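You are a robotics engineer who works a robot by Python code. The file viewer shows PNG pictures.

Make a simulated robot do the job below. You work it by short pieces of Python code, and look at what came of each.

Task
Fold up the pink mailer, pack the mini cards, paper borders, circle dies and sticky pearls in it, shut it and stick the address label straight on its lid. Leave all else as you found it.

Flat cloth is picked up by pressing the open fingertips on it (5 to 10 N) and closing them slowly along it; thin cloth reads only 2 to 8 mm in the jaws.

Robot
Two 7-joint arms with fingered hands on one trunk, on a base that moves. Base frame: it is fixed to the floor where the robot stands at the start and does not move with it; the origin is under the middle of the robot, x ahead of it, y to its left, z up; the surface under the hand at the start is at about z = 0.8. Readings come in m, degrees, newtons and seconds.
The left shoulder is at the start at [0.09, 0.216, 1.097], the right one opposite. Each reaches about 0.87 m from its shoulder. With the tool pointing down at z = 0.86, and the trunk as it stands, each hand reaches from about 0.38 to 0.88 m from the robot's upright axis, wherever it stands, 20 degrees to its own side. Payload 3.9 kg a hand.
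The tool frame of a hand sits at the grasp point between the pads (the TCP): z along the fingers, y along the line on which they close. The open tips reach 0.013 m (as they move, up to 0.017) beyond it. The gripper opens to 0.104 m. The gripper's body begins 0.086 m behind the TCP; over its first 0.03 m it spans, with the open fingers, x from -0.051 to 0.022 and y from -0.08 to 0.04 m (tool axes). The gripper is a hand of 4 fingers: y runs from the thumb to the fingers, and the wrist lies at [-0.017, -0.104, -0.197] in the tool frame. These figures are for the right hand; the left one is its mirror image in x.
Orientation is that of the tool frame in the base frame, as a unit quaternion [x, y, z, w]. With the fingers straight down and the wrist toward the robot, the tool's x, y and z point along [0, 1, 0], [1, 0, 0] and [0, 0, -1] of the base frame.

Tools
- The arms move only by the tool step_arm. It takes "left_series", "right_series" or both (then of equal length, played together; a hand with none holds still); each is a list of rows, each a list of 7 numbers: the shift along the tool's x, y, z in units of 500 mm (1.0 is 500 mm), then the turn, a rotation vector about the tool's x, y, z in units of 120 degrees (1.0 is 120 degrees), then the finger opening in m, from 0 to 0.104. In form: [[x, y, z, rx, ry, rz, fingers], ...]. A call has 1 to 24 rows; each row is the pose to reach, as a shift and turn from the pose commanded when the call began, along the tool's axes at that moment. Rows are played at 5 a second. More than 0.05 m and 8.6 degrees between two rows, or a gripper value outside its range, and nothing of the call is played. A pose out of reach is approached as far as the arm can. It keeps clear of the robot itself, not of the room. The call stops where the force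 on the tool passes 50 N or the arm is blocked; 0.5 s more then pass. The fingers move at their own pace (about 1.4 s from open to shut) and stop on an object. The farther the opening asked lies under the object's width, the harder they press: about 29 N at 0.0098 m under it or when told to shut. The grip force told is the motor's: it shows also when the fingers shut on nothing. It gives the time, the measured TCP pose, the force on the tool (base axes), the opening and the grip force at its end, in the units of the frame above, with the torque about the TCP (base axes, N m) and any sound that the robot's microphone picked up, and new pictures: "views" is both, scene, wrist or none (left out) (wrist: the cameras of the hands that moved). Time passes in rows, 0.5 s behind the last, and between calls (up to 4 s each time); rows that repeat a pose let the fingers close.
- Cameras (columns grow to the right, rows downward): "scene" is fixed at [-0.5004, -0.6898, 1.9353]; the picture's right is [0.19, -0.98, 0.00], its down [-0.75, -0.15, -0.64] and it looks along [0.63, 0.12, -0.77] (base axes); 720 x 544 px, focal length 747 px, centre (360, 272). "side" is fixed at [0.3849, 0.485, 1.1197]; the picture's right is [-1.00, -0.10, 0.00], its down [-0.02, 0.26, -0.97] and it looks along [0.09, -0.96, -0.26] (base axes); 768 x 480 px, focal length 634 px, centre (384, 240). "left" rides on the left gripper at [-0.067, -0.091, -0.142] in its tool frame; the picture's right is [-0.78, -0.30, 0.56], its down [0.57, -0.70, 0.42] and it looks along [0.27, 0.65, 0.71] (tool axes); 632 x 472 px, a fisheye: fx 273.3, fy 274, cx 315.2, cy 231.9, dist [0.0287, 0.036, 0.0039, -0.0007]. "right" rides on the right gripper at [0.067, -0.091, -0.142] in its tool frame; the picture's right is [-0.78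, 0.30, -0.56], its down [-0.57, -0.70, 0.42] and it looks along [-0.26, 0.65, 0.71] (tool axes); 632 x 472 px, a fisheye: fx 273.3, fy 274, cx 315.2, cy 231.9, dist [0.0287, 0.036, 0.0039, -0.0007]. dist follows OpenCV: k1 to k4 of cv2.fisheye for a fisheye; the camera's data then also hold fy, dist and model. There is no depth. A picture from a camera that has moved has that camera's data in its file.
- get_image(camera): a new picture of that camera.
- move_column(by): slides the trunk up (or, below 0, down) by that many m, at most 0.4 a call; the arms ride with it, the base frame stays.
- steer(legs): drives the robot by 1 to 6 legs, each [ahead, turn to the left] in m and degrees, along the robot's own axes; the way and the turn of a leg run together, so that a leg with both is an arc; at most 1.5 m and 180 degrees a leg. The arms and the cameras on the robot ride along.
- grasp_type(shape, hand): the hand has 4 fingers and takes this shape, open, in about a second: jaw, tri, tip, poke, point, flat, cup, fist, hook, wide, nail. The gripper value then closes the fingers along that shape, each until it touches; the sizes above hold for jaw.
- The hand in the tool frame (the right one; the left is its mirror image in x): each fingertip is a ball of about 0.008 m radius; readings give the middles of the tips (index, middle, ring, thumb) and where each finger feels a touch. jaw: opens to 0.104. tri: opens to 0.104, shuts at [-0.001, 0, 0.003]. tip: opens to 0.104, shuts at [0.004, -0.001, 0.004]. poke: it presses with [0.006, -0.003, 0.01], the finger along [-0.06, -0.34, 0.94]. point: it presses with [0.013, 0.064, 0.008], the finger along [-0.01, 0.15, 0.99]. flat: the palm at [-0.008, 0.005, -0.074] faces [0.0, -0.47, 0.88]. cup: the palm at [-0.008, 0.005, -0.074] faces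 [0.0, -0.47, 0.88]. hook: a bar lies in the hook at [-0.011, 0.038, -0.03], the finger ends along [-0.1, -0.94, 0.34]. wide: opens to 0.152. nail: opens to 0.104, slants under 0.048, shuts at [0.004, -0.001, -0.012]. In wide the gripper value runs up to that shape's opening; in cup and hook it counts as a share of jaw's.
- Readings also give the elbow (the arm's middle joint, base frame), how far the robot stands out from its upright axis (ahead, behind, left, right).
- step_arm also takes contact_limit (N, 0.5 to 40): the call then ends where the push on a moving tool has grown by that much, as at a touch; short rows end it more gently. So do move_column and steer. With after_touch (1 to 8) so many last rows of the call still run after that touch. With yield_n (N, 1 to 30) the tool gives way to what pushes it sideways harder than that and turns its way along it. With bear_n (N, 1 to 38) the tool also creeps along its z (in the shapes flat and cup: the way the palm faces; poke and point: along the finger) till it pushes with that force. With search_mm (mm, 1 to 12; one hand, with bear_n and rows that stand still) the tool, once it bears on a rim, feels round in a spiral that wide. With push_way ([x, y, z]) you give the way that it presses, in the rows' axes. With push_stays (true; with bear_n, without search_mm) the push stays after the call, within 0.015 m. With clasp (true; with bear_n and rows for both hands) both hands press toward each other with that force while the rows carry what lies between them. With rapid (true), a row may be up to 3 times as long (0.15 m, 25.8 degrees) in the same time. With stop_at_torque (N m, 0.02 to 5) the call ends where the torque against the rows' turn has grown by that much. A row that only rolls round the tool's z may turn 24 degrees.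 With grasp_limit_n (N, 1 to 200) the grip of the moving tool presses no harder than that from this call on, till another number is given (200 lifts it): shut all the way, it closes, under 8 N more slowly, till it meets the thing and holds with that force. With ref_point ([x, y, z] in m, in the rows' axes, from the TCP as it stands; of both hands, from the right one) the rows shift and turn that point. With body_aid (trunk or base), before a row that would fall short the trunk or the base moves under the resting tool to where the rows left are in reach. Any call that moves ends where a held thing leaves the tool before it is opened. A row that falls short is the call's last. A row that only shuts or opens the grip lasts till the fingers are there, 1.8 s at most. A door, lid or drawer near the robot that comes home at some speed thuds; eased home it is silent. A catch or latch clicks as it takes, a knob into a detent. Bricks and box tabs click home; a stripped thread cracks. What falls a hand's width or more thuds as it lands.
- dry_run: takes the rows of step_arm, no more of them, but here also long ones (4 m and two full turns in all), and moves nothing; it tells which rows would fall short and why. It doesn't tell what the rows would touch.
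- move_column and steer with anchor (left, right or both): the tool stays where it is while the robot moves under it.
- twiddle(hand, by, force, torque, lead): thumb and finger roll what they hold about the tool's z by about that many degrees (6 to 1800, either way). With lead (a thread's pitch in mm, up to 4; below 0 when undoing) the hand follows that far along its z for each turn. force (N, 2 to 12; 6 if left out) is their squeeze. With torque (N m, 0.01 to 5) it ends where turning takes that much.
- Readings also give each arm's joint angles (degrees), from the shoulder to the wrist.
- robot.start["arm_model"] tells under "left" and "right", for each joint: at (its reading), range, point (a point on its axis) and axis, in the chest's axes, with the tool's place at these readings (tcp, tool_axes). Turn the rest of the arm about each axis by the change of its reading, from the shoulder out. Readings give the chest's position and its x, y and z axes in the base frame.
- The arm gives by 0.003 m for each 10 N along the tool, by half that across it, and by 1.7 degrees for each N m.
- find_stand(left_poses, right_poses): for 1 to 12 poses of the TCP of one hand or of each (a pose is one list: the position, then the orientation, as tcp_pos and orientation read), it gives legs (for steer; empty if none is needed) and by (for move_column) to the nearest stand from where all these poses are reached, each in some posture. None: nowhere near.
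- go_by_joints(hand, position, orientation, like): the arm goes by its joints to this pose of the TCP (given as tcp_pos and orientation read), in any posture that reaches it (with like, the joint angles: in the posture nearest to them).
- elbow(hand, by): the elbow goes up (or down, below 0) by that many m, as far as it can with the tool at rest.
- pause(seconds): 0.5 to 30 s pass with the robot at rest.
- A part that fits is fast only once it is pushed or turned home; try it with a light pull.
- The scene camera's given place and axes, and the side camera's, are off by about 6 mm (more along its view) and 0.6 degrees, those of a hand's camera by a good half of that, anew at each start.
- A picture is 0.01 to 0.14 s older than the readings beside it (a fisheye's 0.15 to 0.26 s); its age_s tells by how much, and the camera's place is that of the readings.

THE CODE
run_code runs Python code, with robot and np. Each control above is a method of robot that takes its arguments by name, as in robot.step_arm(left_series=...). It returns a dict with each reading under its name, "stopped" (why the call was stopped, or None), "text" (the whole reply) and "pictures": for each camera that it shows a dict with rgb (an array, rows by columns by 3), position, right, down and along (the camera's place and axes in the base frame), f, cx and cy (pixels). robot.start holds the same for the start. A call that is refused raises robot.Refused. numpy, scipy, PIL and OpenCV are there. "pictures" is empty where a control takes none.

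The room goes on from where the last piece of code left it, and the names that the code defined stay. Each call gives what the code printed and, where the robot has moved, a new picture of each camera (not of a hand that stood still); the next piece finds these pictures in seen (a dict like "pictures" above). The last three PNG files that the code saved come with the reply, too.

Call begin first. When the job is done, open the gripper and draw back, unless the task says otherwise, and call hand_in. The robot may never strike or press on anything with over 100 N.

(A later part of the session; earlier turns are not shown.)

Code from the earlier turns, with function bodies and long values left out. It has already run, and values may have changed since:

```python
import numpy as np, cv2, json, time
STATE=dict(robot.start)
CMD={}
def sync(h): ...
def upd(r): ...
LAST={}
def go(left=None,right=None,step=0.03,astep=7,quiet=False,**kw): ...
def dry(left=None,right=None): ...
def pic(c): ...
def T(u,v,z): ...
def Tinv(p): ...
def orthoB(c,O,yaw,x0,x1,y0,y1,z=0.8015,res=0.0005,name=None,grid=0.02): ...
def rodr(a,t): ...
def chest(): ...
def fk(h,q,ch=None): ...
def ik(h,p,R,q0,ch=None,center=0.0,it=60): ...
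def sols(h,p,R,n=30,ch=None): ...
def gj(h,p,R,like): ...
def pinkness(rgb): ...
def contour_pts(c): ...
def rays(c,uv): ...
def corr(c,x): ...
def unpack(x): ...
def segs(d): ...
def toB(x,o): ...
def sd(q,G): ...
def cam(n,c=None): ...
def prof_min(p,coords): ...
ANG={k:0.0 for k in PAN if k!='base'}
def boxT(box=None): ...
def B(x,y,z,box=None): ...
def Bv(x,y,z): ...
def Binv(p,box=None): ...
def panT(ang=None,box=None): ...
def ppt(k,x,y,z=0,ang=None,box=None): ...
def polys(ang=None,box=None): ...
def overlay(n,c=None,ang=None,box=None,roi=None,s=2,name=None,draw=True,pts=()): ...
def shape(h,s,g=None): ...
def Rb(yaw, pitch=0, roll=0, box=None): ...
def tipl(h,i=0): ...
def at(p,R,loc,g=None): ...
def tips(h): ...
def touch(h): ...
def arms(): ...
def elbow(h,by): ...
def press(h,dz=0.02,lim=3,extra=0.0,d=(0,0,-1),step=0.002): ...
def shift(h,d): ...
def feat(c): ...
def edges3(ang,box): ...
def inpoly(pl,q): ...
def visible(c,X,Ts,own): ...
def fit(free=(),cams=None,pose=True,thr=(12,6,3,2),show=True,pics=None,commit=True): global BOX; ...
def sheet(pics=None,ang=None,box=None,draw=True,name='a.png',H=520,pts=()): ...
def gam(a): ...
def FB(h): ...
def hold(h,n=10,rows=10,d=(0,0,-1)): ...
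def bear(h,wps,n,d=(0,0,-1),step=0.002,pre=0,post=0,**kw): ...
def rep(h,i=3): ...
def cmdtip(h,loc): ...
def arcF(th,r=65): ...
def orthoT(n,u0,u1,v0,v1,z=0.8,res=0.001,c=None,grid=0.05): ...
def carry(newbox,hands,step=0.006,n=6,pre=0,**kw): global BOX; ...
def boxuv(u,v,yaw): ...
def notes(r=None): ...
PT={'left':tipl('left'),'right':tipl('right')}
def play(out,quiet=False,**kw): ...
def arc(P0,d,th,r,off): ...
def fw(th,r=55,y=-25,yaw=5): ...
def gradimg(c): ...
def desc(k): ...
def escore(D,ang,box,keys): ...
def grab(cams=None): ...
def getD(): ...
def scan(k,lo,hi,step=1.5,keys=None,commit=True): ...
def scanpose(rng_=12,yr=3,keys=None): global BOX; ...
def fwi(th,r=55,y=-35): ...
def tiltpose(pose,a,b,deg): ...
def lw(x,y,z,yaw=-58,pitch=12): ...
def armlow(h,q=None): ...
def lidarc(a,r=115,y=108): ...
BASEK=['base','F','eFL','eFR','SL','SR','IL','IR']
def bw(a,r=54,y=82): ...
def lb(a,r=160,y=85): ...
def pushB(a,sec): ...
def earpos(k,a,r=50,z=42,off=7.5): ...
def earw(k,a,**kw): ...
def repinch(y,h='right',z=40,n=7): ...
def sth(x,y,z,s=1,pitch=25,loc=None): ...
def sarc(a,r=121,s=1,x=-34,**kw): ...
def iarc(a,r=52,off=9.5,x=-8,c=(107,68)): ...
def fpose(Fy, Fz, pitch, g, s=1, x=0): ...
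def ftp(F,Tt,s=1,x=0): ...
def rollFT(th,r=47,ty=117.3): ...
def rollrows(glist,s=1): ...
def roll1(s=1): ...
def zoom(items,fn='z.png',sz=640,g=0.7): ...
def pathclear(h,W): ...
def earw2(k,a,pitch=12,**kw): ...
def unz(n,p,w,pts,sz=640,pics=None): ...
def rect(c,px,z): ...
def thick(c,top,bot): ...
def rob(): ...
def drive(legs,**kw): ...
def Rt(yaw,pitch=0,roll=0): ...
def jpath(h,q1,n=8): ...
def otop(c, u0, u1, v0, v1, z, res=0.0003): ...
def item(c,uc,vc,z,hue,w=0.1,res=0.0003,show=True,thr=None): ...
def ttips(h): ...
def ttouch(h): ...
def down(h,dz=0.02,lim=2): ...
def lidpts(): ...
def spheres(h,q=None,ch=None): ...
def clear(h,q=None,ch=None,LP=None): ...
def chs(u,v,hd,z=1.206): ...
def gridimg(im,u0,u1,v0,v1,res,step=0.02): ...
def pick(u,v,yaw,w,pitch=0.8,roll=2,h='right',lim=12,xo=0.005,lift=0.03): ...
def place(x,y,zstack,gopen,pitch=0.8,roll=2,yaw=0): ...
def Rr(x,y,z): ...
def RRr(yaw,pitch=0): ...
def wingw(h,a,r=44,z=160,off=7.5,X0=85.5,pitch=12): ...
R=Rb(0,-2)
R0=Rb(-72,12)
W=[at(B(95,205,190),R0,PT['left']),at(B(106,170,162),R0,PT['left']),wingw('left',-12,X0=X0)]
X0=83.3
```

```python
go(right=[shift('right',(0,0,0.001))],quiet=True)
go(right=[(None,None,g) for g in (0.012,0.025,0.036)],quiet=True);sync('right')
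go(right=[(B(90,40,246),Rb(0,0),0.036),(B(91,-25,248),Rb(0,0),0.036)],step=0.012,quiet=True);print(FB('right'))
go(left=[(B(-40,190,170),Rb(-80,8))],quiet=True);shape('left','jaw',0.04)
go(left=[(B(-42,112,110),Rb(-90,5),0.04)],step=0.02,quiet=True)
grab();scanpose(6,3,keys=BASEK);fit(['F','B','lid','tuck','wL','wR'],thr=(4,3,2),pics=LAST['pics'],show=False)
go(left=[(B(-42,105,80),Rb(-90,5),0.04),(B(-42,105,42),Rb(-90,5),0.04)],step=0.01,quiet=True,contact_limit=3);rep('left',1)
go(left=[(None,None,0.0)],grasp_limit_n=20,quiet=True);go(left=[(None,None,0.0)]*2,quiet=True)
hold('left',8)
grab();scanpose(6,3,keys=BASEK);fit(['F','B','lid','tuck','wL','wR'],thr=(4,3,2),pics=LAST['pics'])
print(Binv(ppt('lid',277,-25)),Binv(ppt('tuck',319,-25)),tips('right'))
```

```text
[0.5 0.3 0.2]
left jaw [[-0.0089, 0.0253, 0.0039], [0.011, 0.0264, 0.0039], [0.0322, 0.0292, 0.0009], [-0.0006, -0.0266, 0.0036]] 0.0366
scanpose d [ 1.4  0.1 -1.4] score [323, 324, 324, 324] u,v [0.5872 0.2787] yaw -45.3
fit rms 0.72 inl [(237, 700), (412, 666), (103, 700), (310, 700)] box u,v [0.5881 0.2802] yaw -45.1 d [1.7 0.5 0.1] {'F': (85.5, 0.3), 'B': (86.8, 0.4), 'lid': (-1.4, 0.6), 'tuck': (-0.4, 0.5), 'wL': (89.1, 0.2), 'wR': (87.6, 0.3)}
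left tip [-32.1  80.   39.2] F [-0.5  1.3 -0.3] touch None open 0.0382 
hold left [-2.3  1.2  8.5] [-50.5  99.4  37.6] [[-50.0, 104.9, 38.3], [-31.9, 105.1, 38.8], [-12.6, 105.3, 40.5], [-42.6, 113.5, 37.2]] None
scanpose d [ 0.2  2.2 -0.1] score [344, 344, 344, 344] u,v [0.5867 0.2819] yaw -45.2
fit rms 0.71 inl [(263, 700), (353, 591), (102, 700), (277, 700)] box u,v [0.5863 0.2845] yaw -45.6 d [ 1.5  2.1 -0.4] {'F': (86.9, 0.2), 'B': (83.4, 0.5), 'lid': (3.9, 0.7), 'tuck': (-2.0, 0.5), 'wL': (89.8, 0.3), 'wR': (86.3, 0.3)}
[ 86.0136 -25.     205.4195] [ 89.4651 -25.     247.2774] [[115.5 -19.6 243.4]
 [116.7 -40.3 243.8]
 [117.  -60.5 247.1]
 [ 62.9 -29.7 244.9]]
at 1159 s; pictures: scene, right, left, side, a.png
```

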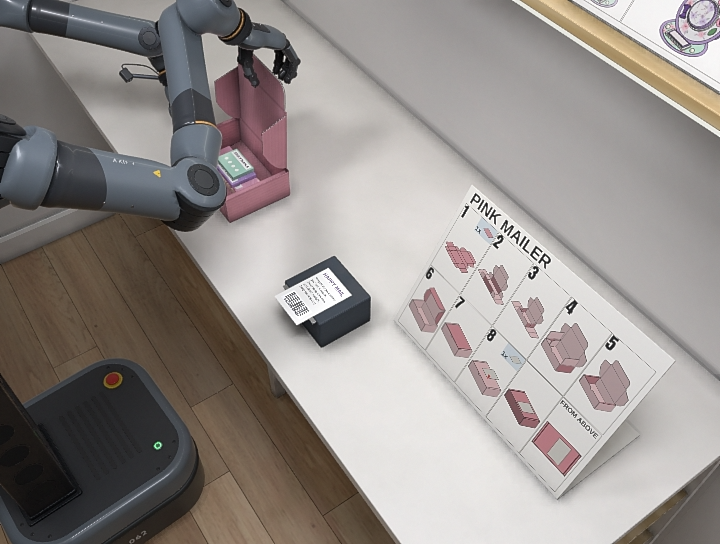

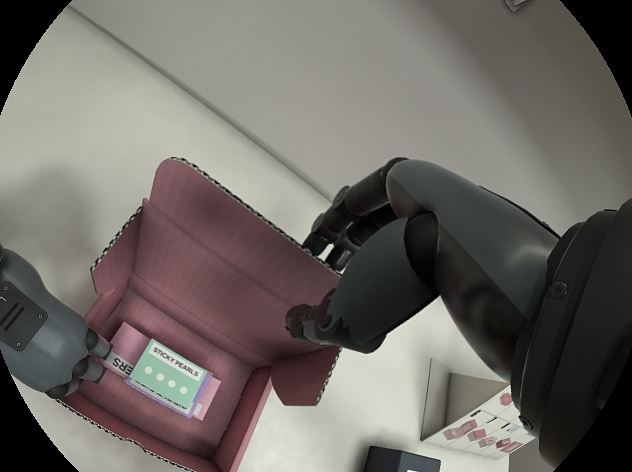

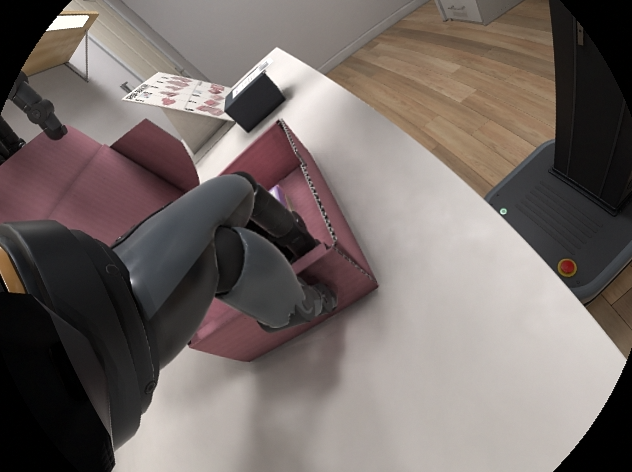

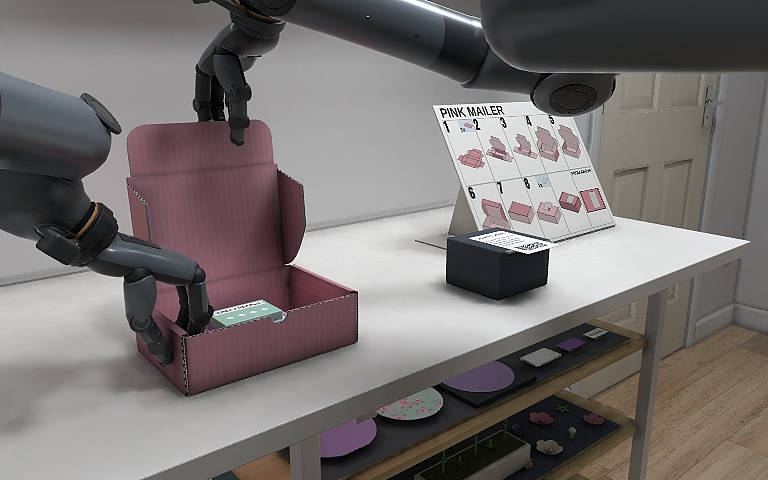

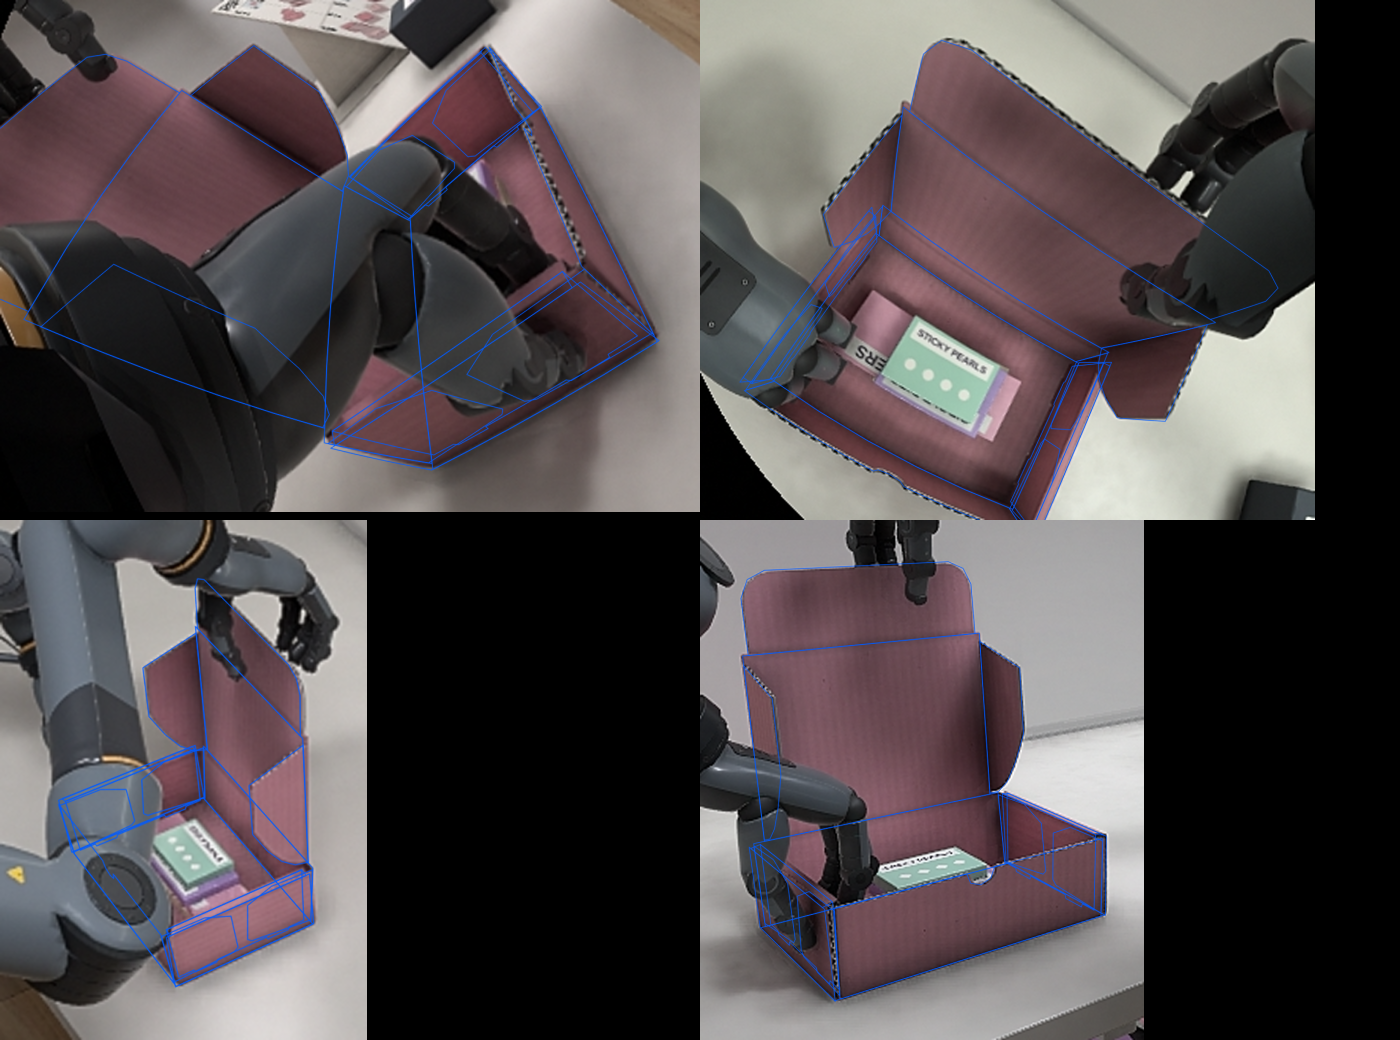

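```python
def armgap(qr=None,ql=None):
    Sr=spheres('right',qr);Sl=spheres('left',ql)
    for h,S,q in (('right',Sr,qr),('left',Sl,ql)):
        p,R,_,_=fk(h,q if q is not None else STATE[h+'_joint angles']);s=1 if h=='left' else -1
        S+=[(p+R@[s*0.012,0.02,-0.075],0.035),(p+R@[s*0.012,0.02,-0.03],0.03)]
    return round(float(min(np.linalg.norm(a-b)-r1-r2 for a,r1 in Sr for b,r2 in Sl)),3)
def tuckw(a,K=(85,205.5),r=42,y=-25):
    t=np.radians(86+a);pitch=np.interp(a,[0,30,90],[3,34,76])
    return at(B(K[0]+r*np.cos(t),y,K[1]+r*np.sin(t)),Rb(0,pitch),np.array([0,0,0.003]))
W=[tuckw(a) for a in (0,15,30,45,60,75,90)]
q=STATE['right_joint angles']
for w in W:
    q,err,mg,pts=ik('right',w[0],w[1],q);print(q.round().astype(int).tolist(),round(err,4),round(mg),Tinv(pts[3]).round(2),clear('right',q),armgap(qr=q))
print(dry(right=W)['text'])
```

```text
[48, 23, -48, 98, 16, -91, 65] 0.0 24 [ 0.38 -0.03  1.13] {'disp': 0.202, 'sheet': 0.368, 'box': 0.065, 'table': 0.261, 'wall': 0.362} 0.099
[42, 27, -56, 105, -2, -85, 73] 0.0 30 [ 0.36 -0.06  1.11] {'disp': 0.191, 'sheet': 0.366, 'box': 0.076, 'table': 0.26, 'wall': 0.401} 0.072
[38, 30, -64, 106, -23, -80, 83] 0.0 35 [ 0.34 -0.07  1.1 ] {'disp': 0.187, 'sheet': 0.369, 'box': 0.09, 'table': 0.224, 'wall': 0.434} 0.059
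[36, 31, -69, 104, -38, -78, 92] 0.0 37 [ 0.33 -0.08  1.09] {'disp': 0.174, 'sheet': 0.373, 'box': 0.103, 'table': 0.175, 'wall': 0.455} 0.061
[35, 31, -73, 98, -52, -79, 101] 0.0 36 [ 0.32 -0.08  1.08] {'disp': 0.159, 'sheet': 0.376, 'box': 0.098, 'table': 0.128, 'wall': 0.47} 0.073
[34, 29, -77, 90, -65, -81, 111] 0.0 34 [ 0.32 -0.08  1.08] {'disp': 0.146, 'sheet': 0.373, 'box': 0.062, 'table': 0.083, 'wall': 0.479} 0.071
[35, 26, -80, 80, -75, -86, 120] 0.0 29 [ 0.32 -0.06  1.07] {'disp': 0.134, 'sheet': 0.366, 'box': 0.03, 'table': 0.042, 'wall': 0.481} 0.047
every row is in reach
right fingertips at the last pose, as now bent (base frame): [[0.643, -0.253, 1.033], [0.628, -0.267, 1.033], [0.611, -0.279, 1.034], [0.626, -0.249, 0.982]]
at 1159 s; pictures: scene, side
```

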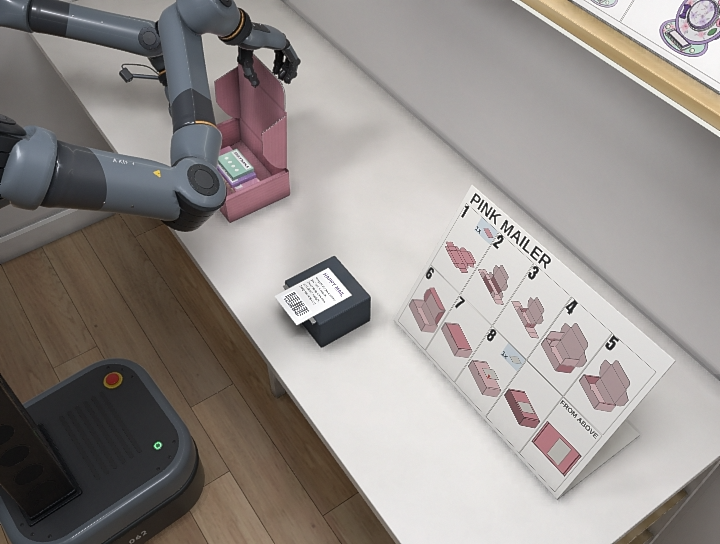

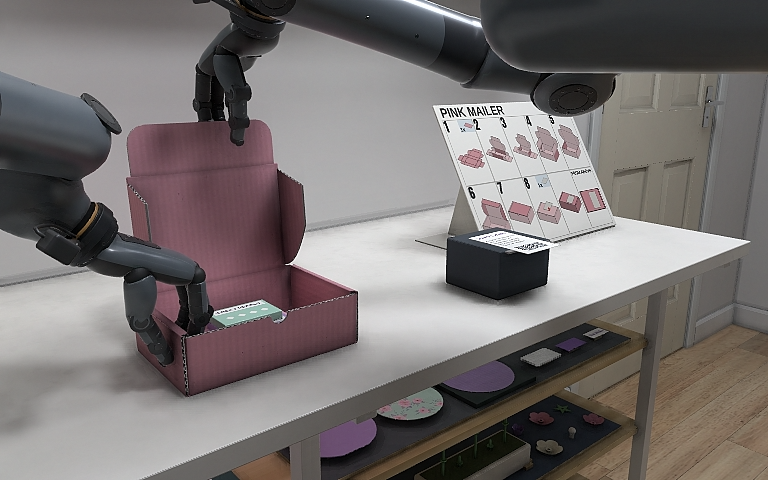

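```python
def tuckw(a,K=(85,205.5),r=42,y=-25):
    t=np.radians(86+a);pitch=np.interp(a,[0,30,90],[3,32,68])
    return at(B(K[0]+r*np.cos(t),y,K[1]+r*np.sin(t)),Rb(0,pitch),np.array([0,0,0.003]))
go(right=[tuckw(0)],step=0.005,quiet=True)
go(right=[(None,None,0.0)],grasp_limit_n=26,quiet=True);go(right=[(None,None,0.0)]*2,quiet=True);rep('right',1)
go(right=[tuckw(a) for a in (6,12,18,24,30)],step=0.005,astep=4,quiet=True);rep('right',1);print(FB('left'))
go(right=[tuckw(a) for a in (36,42,48,54,60)],step=0.005,astep=4,quiet=True);rep('right',1);print(FB('left'),clear('right'),armgap())
ANG['tuck']=55
grab();scanpose(6,3,keys=BASEK);scan('lid',-12,25,keys=['lid','wL','wR']);scan('tuck',20,80);fit(['F','B','lid','tuck','wL','wR'],thr=(4,3,2),pics=LAST['pics'])
```

```text
right tip [ 93.  -36.4 245. ] F [-0.4  0.6  0.4] touch [[87.4, -18.0, 247.4], [86.8, -36.1, 244.5], [87.4, -55.0, 248.6], [84.3, -25.0, 246.1]] open 0.0 
right tip [ 70.5 -36.1 247.2] F [-0.9 -2.1  6. ] touch [[65.6, -17.9, 247.1], [65.1, -36.3, 245.8], [64.8, -55.3, 249.5], [63.1, -24.9, 243.4]] open 0.0 
[ 0.4 -0.8  6.4]
right tip [ 53.1 -35.7 239. ] F [-1.2 -3.7 12.1] touch [[49.1, -18.2, 236.8], [49.3, -35.2, 235.1], [46.8, -54.5, 238.9], [47.5, -24.2, 234.2]] open 0.0 
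[ 0.6 -0.2  9. ] {'disp': 0.167, 'sheet': 0.375, 'box': 0.107, 'table': 0.15, 'wall': 0.47} 0.068
scanpose d [-1.5 -1.4  0.7] score [302, 302, 301, 302] u,v [0.5862 0.2824] yaw -44.9
scan lid [(10.5, 178.2)] median 95.8
scan tuck [(41.0, 65.3), (75.5, 44.3), (66.5, 41.1)] median 40.4
fit rms 0.71 inl [(215, 584), (16, 205), (104, 700), (247, 700)] box u,v [0.5848 0.2829] yaw -45.7 d [-0.7  1.3 -0.8] {'F': (87.8, 0.2), 'B': (82.0, 0.7), 'lid': (9.7, 1.1), 'tuck': (42.6, 0.8), 'wL': (89.5, 0.2), 'wR': (85.0, 0.5)}
at 1167 s; pictures: scene, right, side, a.png
```

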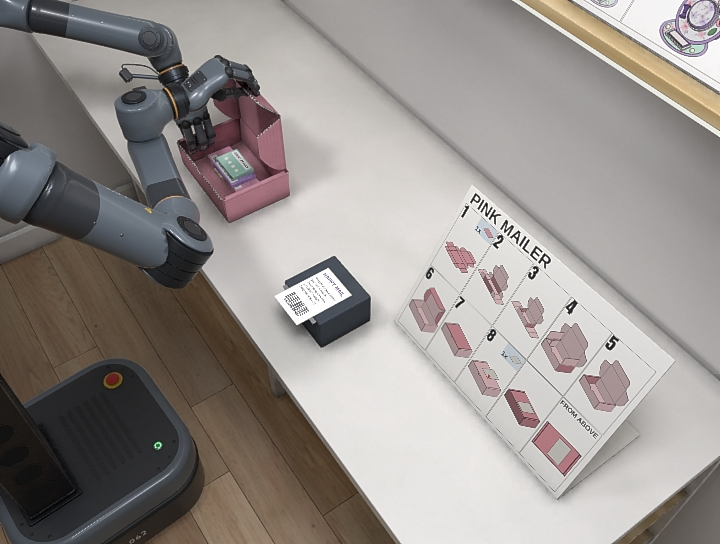

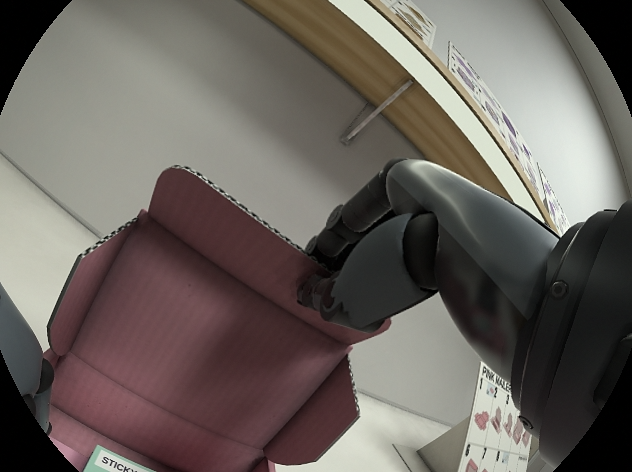

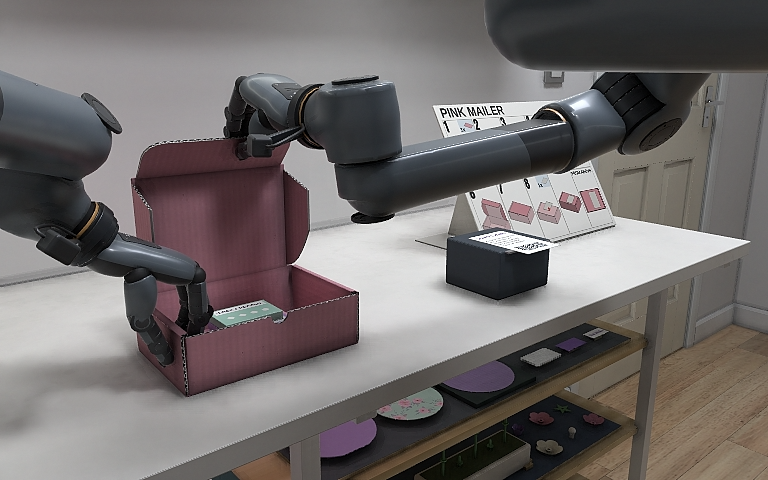

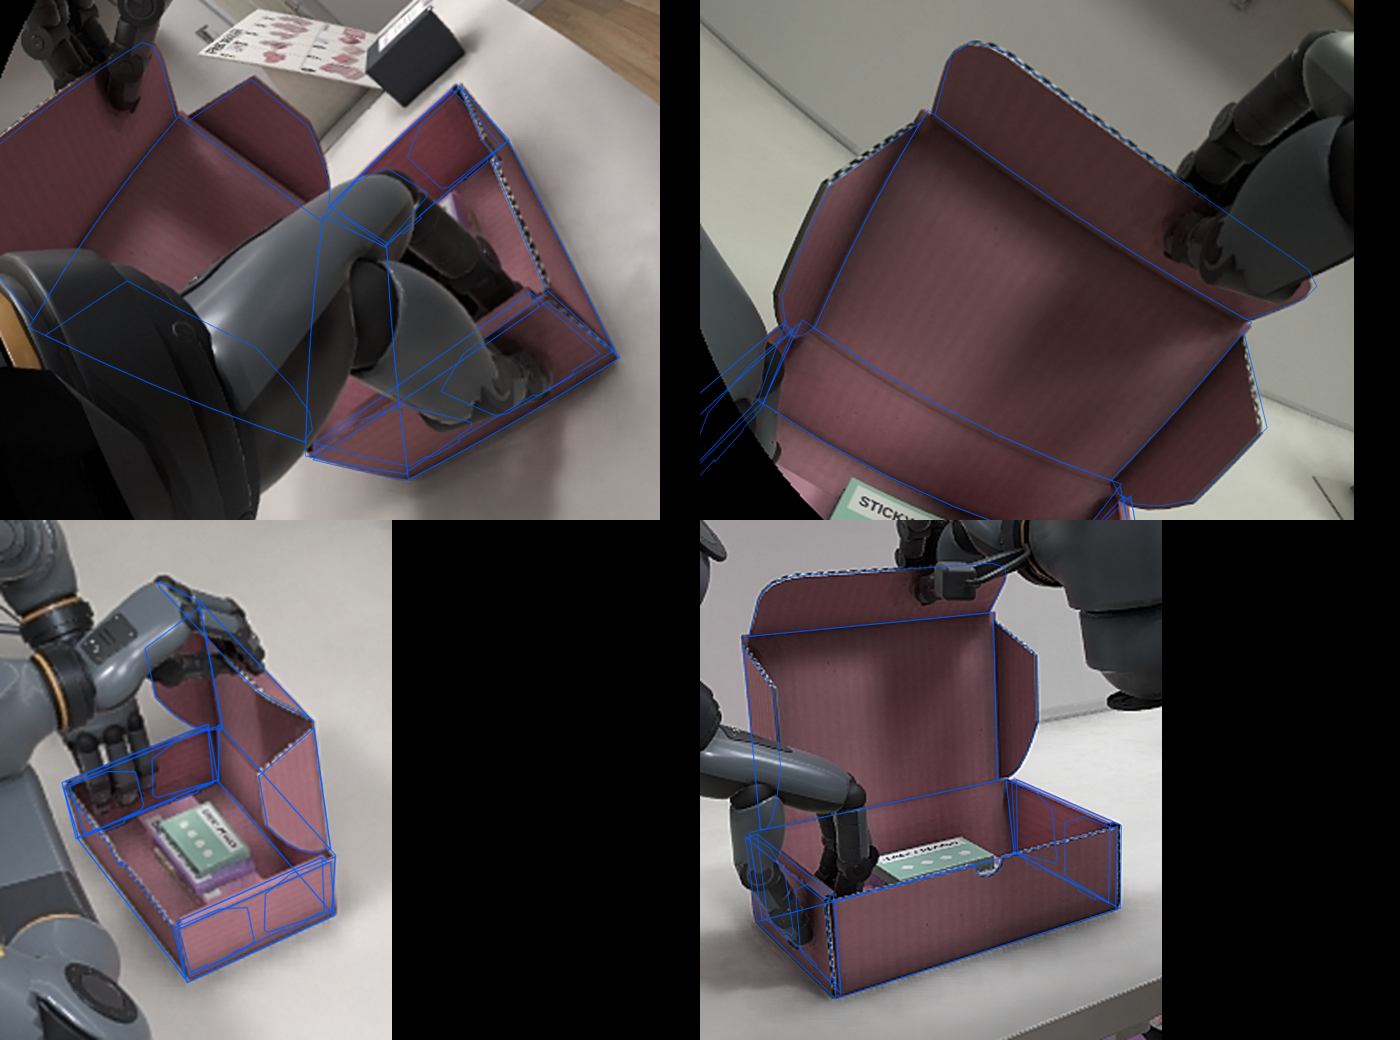

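```python
def tuckw(a,K=(85,205.5),r=42,y=-25):
    t=np.radians(86+a);pitch=np.interp(a,[0,30,60,95],[3,32,50,72]);kx=K[0]-np.interp(a,[60,95],[0,8])
    return at(B(kx+r*np.cos(t),y,K[1]+r*np.sin(t)),Rb(0,pitch),np.array([0,0,0.003]))
go(right=[tuckw(a) for a in (66,72,78)],step=0.005,astep=4,quiet=True);rep('right',1);print(FB('left'),clear('right'),armgap())
go(right=[tuckw(a) for a in (84,90,96)],step=0.005,astep=4,quiet=True,contact_limit=12);rep('right',1);print(FB('left'),clear('right'),armgap())
ANG['tuck']=85
grab();scanpose(6,3,keys=BASEK);scan('lid',-12,25,keys=['lid','wL','wR']);scan('tuck',60,110);fit(['F','B','lid','tuck','wL','wR'],thr=(4,3,2),pics=LAST['pics'])
```

```text
right tip [ 42.2 -35.8 226.7] F [-1.5 -1.1  9. ] touch [[39.6, -18.2, 222.1], [39.6, -36.3, 222.4], [36.1, -54.5, 222.9], [36.3, -24.7, 219.9]] open 0.0 
[ 1.4 -2.   7.1] {'disp': 0.151, 'sheet': 0.375, 'box': 0.075, 'table': 0.097, 'wall': 0.486} 0.086
right tip [ 35.9 -35.6 213.4] F [-0.1 -0.9  8.5] touch [[33.6, -18.0, 208.4], [37.6, -35.2, 208.4], [30.6, -55.1, 208.1], [29.6, -24.8, 204.8]] open 0.0 
[ 0.4 -1.2  7.9] {'disp': 0.137, 'sheet': 0.369, 'box': 0.048, 'table': 0.05, 'wall': 0.492} 0.062
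scanpose d [ 0.4 -2.7  0.4] score [258, 257, 252, 257] u,v [0.5869 0.2812] yaw -45.3
scan lid [(10.5, 125.7)] median 86.6
scan tuck [(88.5, 58.7), (99.0, 42.1), (103.5, 42.0)] median 41.1
fit rms 0.68 inl [(122, 440), (32, 361), (106, 700), (263, 700)] box u,v [0.5847 0.2829] yaw -45.6 d [-0.4  2.7 -0.3] {'F': (88.0, 0.3), 'B': (86.3, 0.9), 'lid': (4.0, 1.3), 'tuck': (90.9, 0.5), 'wL': (90.6, 0.4), 'wR': (87.6, 0.8)}
at 1170 s; pictures: scene, right, side, a.png
```

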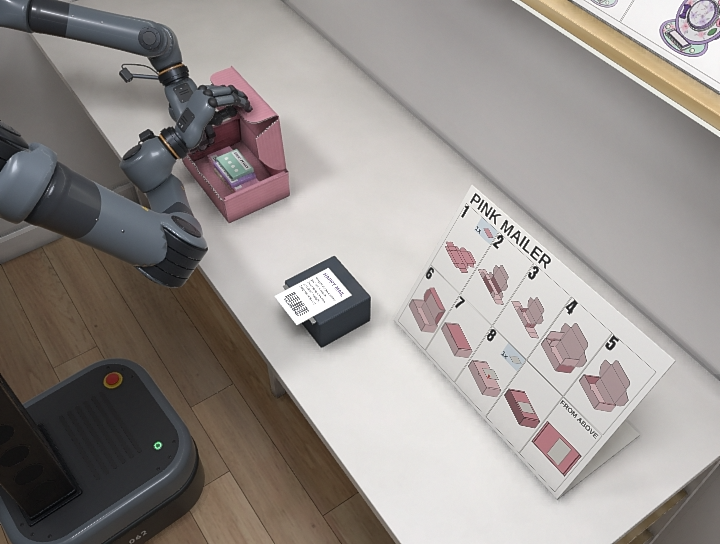

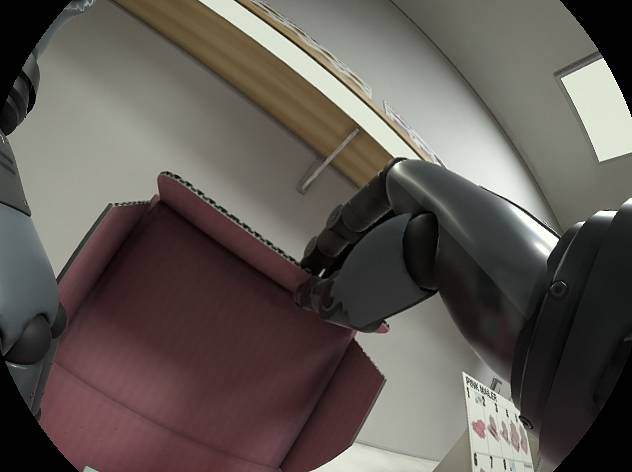

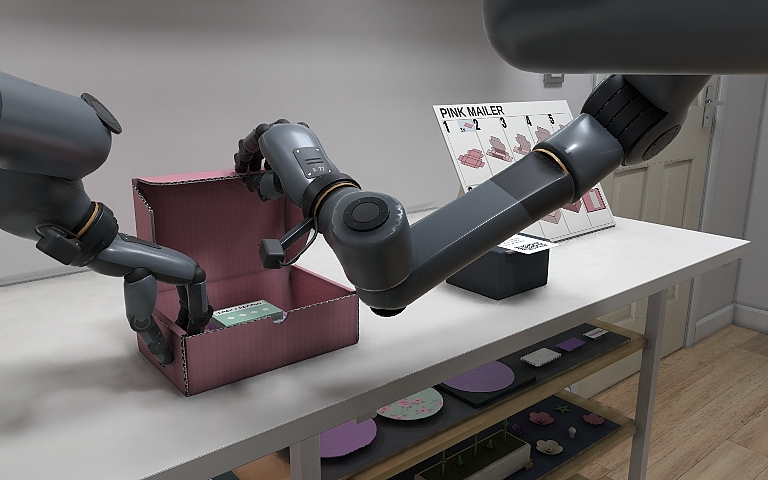

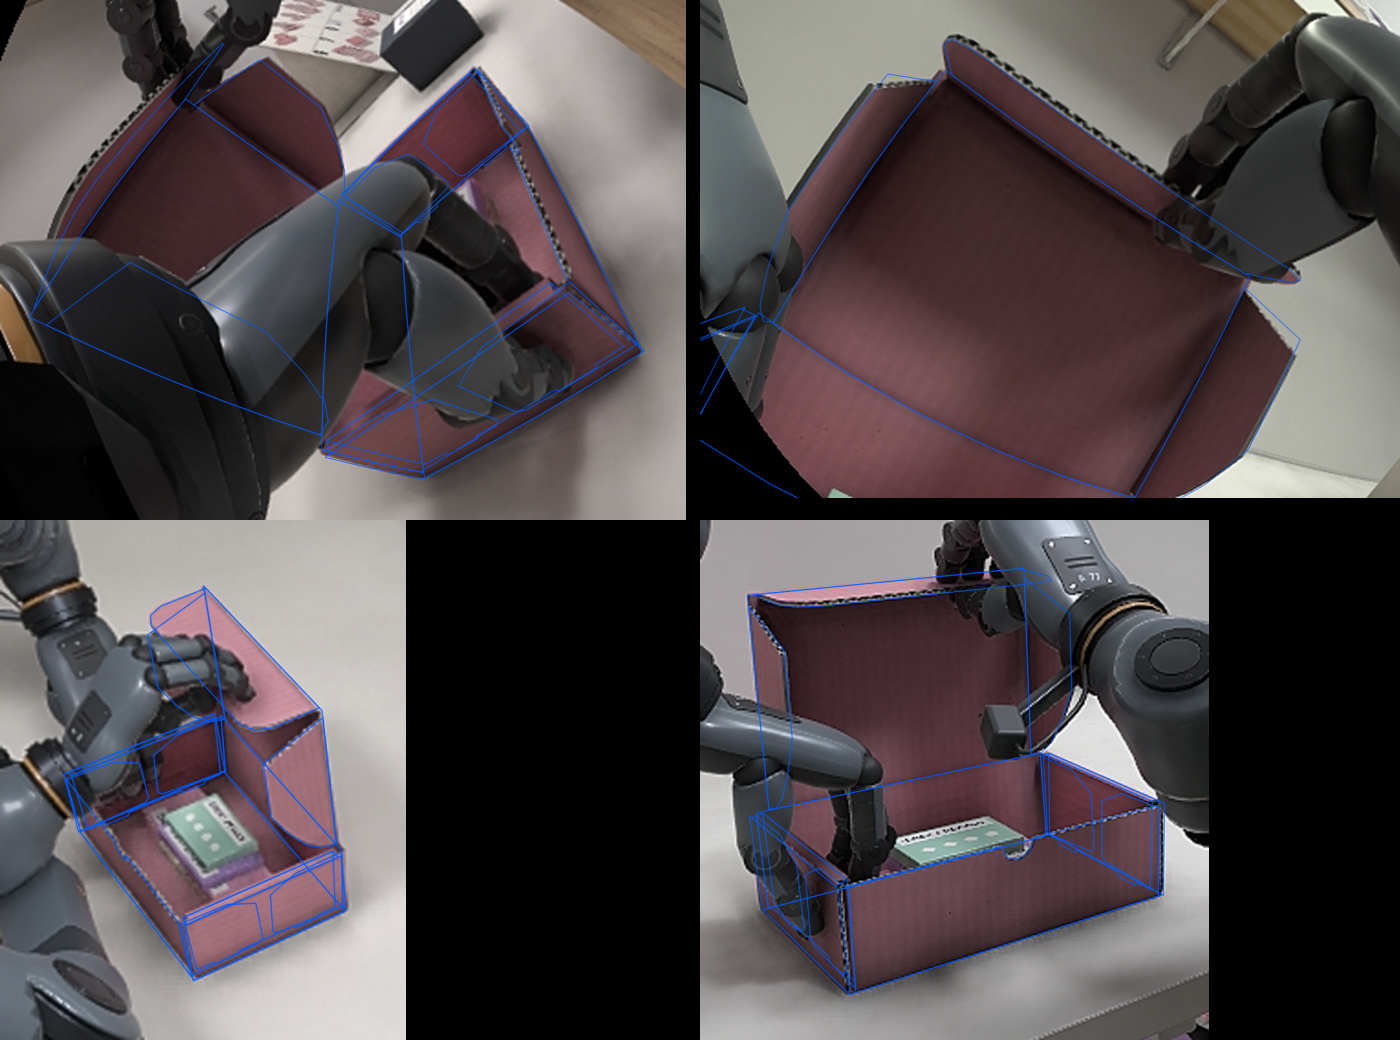

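```python
upd(robot.pause(seconds=1.5))
go(right=[tuckw(a) for a in (90,82,74,68)],step=0.006,astep=5,quiet=True);rep('right',1)
go(right=[(None,None,g) for g in (0.012,0.025,0.036)],quiet=True);sync('right')
p,R=CMD['right']
go(right=[(p+R.apply([0,0,-0.05]),R),(B(-30,-40,320),Rb(0,20))],step=0.015,quiet=True)
ANG['tuck']=60;ANG['lid']=0
grab();scanpose(6,3,keys=BASEK);scan('B',78,92,1,keys=['B']);scan('lid',-12,25,keys=['lid','wL','wR']);scan('tuck',40,90);fit(['F','B','lid','tuck','wL','wR'],thr=(4,3,2),pics=LAST['pics'])
```

```text
right tip [ 49.4 -34.9 228.2] F [-0.7  1.3  1.6] touch [[46.2, -17.1, 223.3], [46.9, -35.5, 223.0], [44.2, -54.4, 224.2], [43.8, -24.3, 222.1]] open 0.0 
scanpose d [-1.4 -0.6 -0.2] score [364, 358, 364, 364] u,v [0.5841 0.2814] yaw -45.8
scan B [(85.0, 29.5), (89.0, 28.8), (79.0, 27.9)] median 27.9
scan lid [(3.0, 166.1)] median 95.3
scan tuck [(59.5, 87.4), (82.0, 60.7)] median 55.3
fit rms 0.72 inl [(247, 700), (366, 700), (120, 700), (230, 700)] box u,v [0.5848 0.2821] yaw -45.5 d [ 1.  -0.   0.2] {'F': (85.1, 0.2), 'B': (84.1, 0.6), 'lid': (4.3, 0.9), 'tuck': (58.4, 0.4), 'wL': (88.1, 0.3), 'wR': (86.9, 0.6)}
at 1178 s; pictures: scene, right, side, a.png
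```

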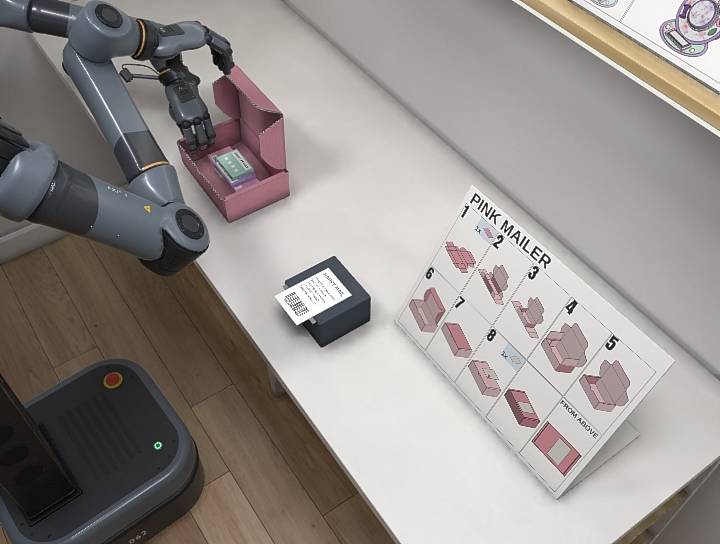

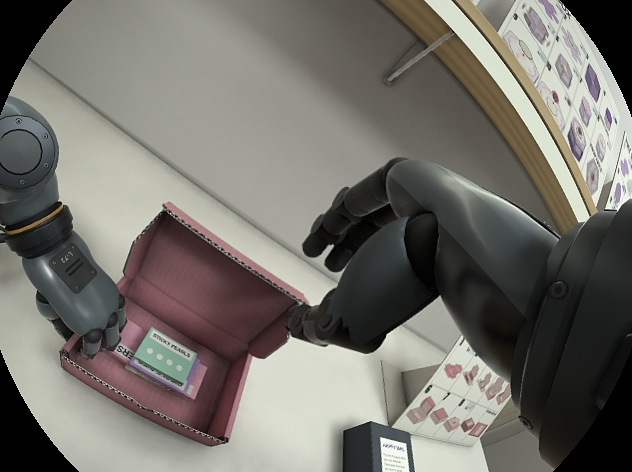

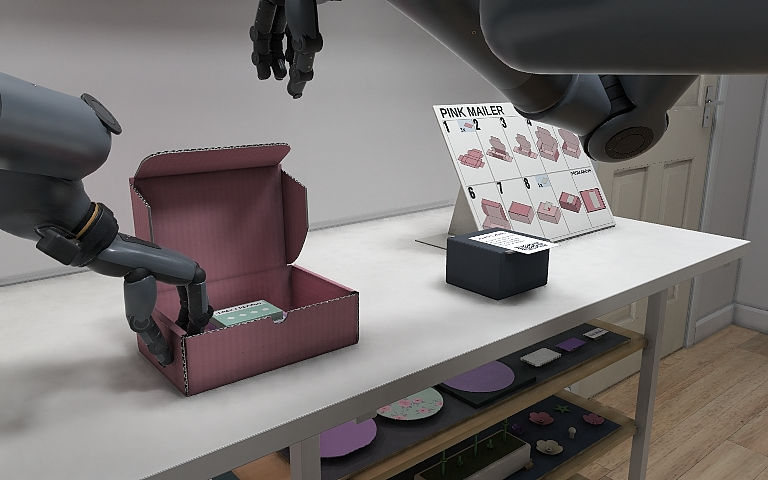

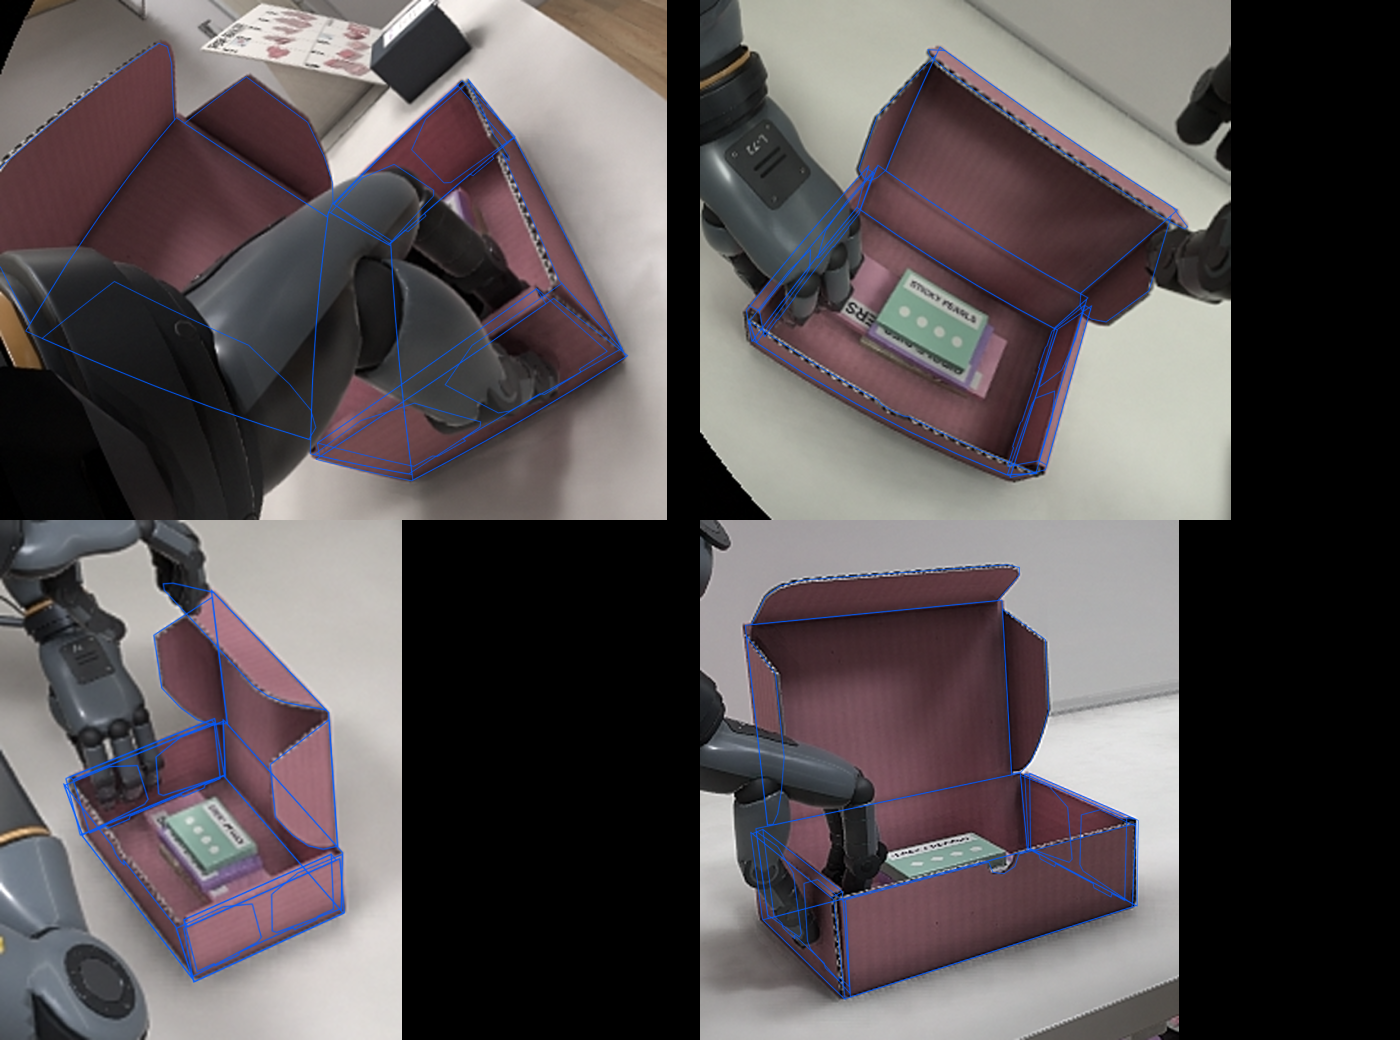

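```python
go(left=[shift('left',(0,0,0.002))],quiet=True)
go(left=[(None,None,g) for g in (0.015,0.028,0.04)],quiet=True);sync('left')
p,R=CMD['left'];go(left=[(p+[0,0,0.065],R)],step=0.012,quiet=True)
go(left=[(B(-42,190,125),Rb(-88,10)),(B(0,260,150),Rb(-80,15))],step=0.02,quiet=True)
shape('left','point')
r=upd(robot.move_column(by=-0.06,anchor='both'));sync('left');sync('right')
drive([[0.05,0]],anchor='both');PT['left']=tipl('left',0);print(PT['left'],STATE['left_fingertips'],STATE['chest position'])
grab();scanpose(6,3,keys=BASEK);fit(['F','B','lid','tuck','wL','wR'],thr=(4,3,2),pics=LAST['pics'])
RL=Rb(-82,25)
WL=[at(B(100,200,90),RL,PT['left']),at(B(100,120,50),RL,PT['left']),at(B(97,87,48),RL,PT['left']),at(B(82,87,48),RL,PT['left'])]
pathclear('left',WL)
def thw(psi,a,r,pitch,g=0.06,y=55,H=(76,66),off=9.4):
    K=np.array(H)+140*np.array([np.cos(np.radians(psi)),np.sin(np.radians(psi))]);t=np.radians(psi+a)
    q=K+r*np.array([np.cos(t),np.sin(t)])+off*np.array([np.sin(t),-np.cos(t)])
    return at(B(q[0],y,q[1]),Rb(0,pitch),np.array([0,-(g/2+0.009),0.003]),g)
WR=[thw(88,50,48,5),thw(95,78,47,5),thw(120,83,44,10),thw(150,88,40,20),thw(157,98,38,22),thw(162,98,38,24)]
pathclear('right',WR)
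```

```text
left point [[-0.0135, 0.0657, -0.0007], [0.0113, -0.0072, -0.0498], [0.0301, -0.0115, -0.0544], [-0.0206, 0.0321, -0.0266]] 0.0
robot u,v,hd (np.float64(0.098), np.float64(0.234), 3.9) None []
[-0.0128  0.0635  0.0006] [[-0.0128, 0.0635, 0.0006], [0.0109, -0.007, -0.0561], [0.0295, -0.0097, -0.0616], [-0.0179, 0.0298, -0.0256]] [0.2308, 0.0974, 1.2278]
scanpose d [ 0.8 -1.3 -0.2] score [383, 383, 383, 383] u,v [0.5863 0.2817] yaw -45.7
fit rms 0.56 inl [(127, 700), (359, 700), (151, 700), (460, 700)] box u,v [0.5862 0.2834] yaw -45.6 d [1.1 1.3 0.1] {'F': (85.7, 0.3), 'B': (84.6, 0.5), 'lid': (3.7, 0.6), 'tuck': (58.7, 0.3), 'wL': (89.2, 0.2), 'wR': (85.4, 0.4)}
[50, 43, -36, 39, 123, -86, -98] err 0.000 mg 29 {'disp': 0.643, 'sheet': 0.805, 'box': 0.207, 'table': 0.106, 'wall': 0.277}
[45, 40, -39, 50, 123, -75, -94] err 0.000 mg 40 {'disp': 0.58, 'sheet': 0.725, 'box': 0.121, 'table': 0.066, 'wall': 0.285}
[43, 40, -41, 57, 122, -70, -91] err 0.000 mg 42 {'disp': 0.547, 'sheet': 0.692, 'box': 0.089, 'table': 0.065, 'wall': 0.295}
[40, 43, -41, 63, 123, -68, -89] err 0.000 mg 41 {'disp': 0.545, 'sheet': 0.693, 'box': 0.086, 'table': 0.064, 'wall': 0.31}
[43, -6, -36, 93, -11, -102, 50] err 0.000 mg 13 {'disp': 0.18, 'sheet': 0.401, 'box': 0.08, 'table': 0.166, 'wall': 0.362}
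[37, -6, -41, 99, -14, -103, 52] err 0.000 mg 12 {'disp': 0.169, 'sheet': 0.402, 'box': 0.058, 'table': 0.144, 'wall': 0.395}
[26, -2, -53, 107, -24, -101, 57] err 0.000 mg 14 {'disp': 0.157, 'sheet': 0.402, 'box': 0.064, 'table': 0.21, 'wall': 0.462}
[16, 6, -66, 107, -38, -91, 70] err 0.000 mg 24 {'disp': 0.154, 'sheet': 0.398, 'box': 0.108, 'table': 0.173, 'wall': 0.517}
[16, 7, -67, 104, -40, -88, 74] err 0.000 mg 27 {'disp': 0.153, 'sheet': 0.396, 'box': 0.091, 'table': 0.151, 'wall': 0.518}
[15, 8, -69, 103, -43, -86, 77] err 0.000 mg 29 {'disp': 0.153, 'sheet': 0.395, 'box': 0.079, 'table': 0.136, 'wall': 0.523}
at 1190 s; pictures: scene, left, side, a.png
```

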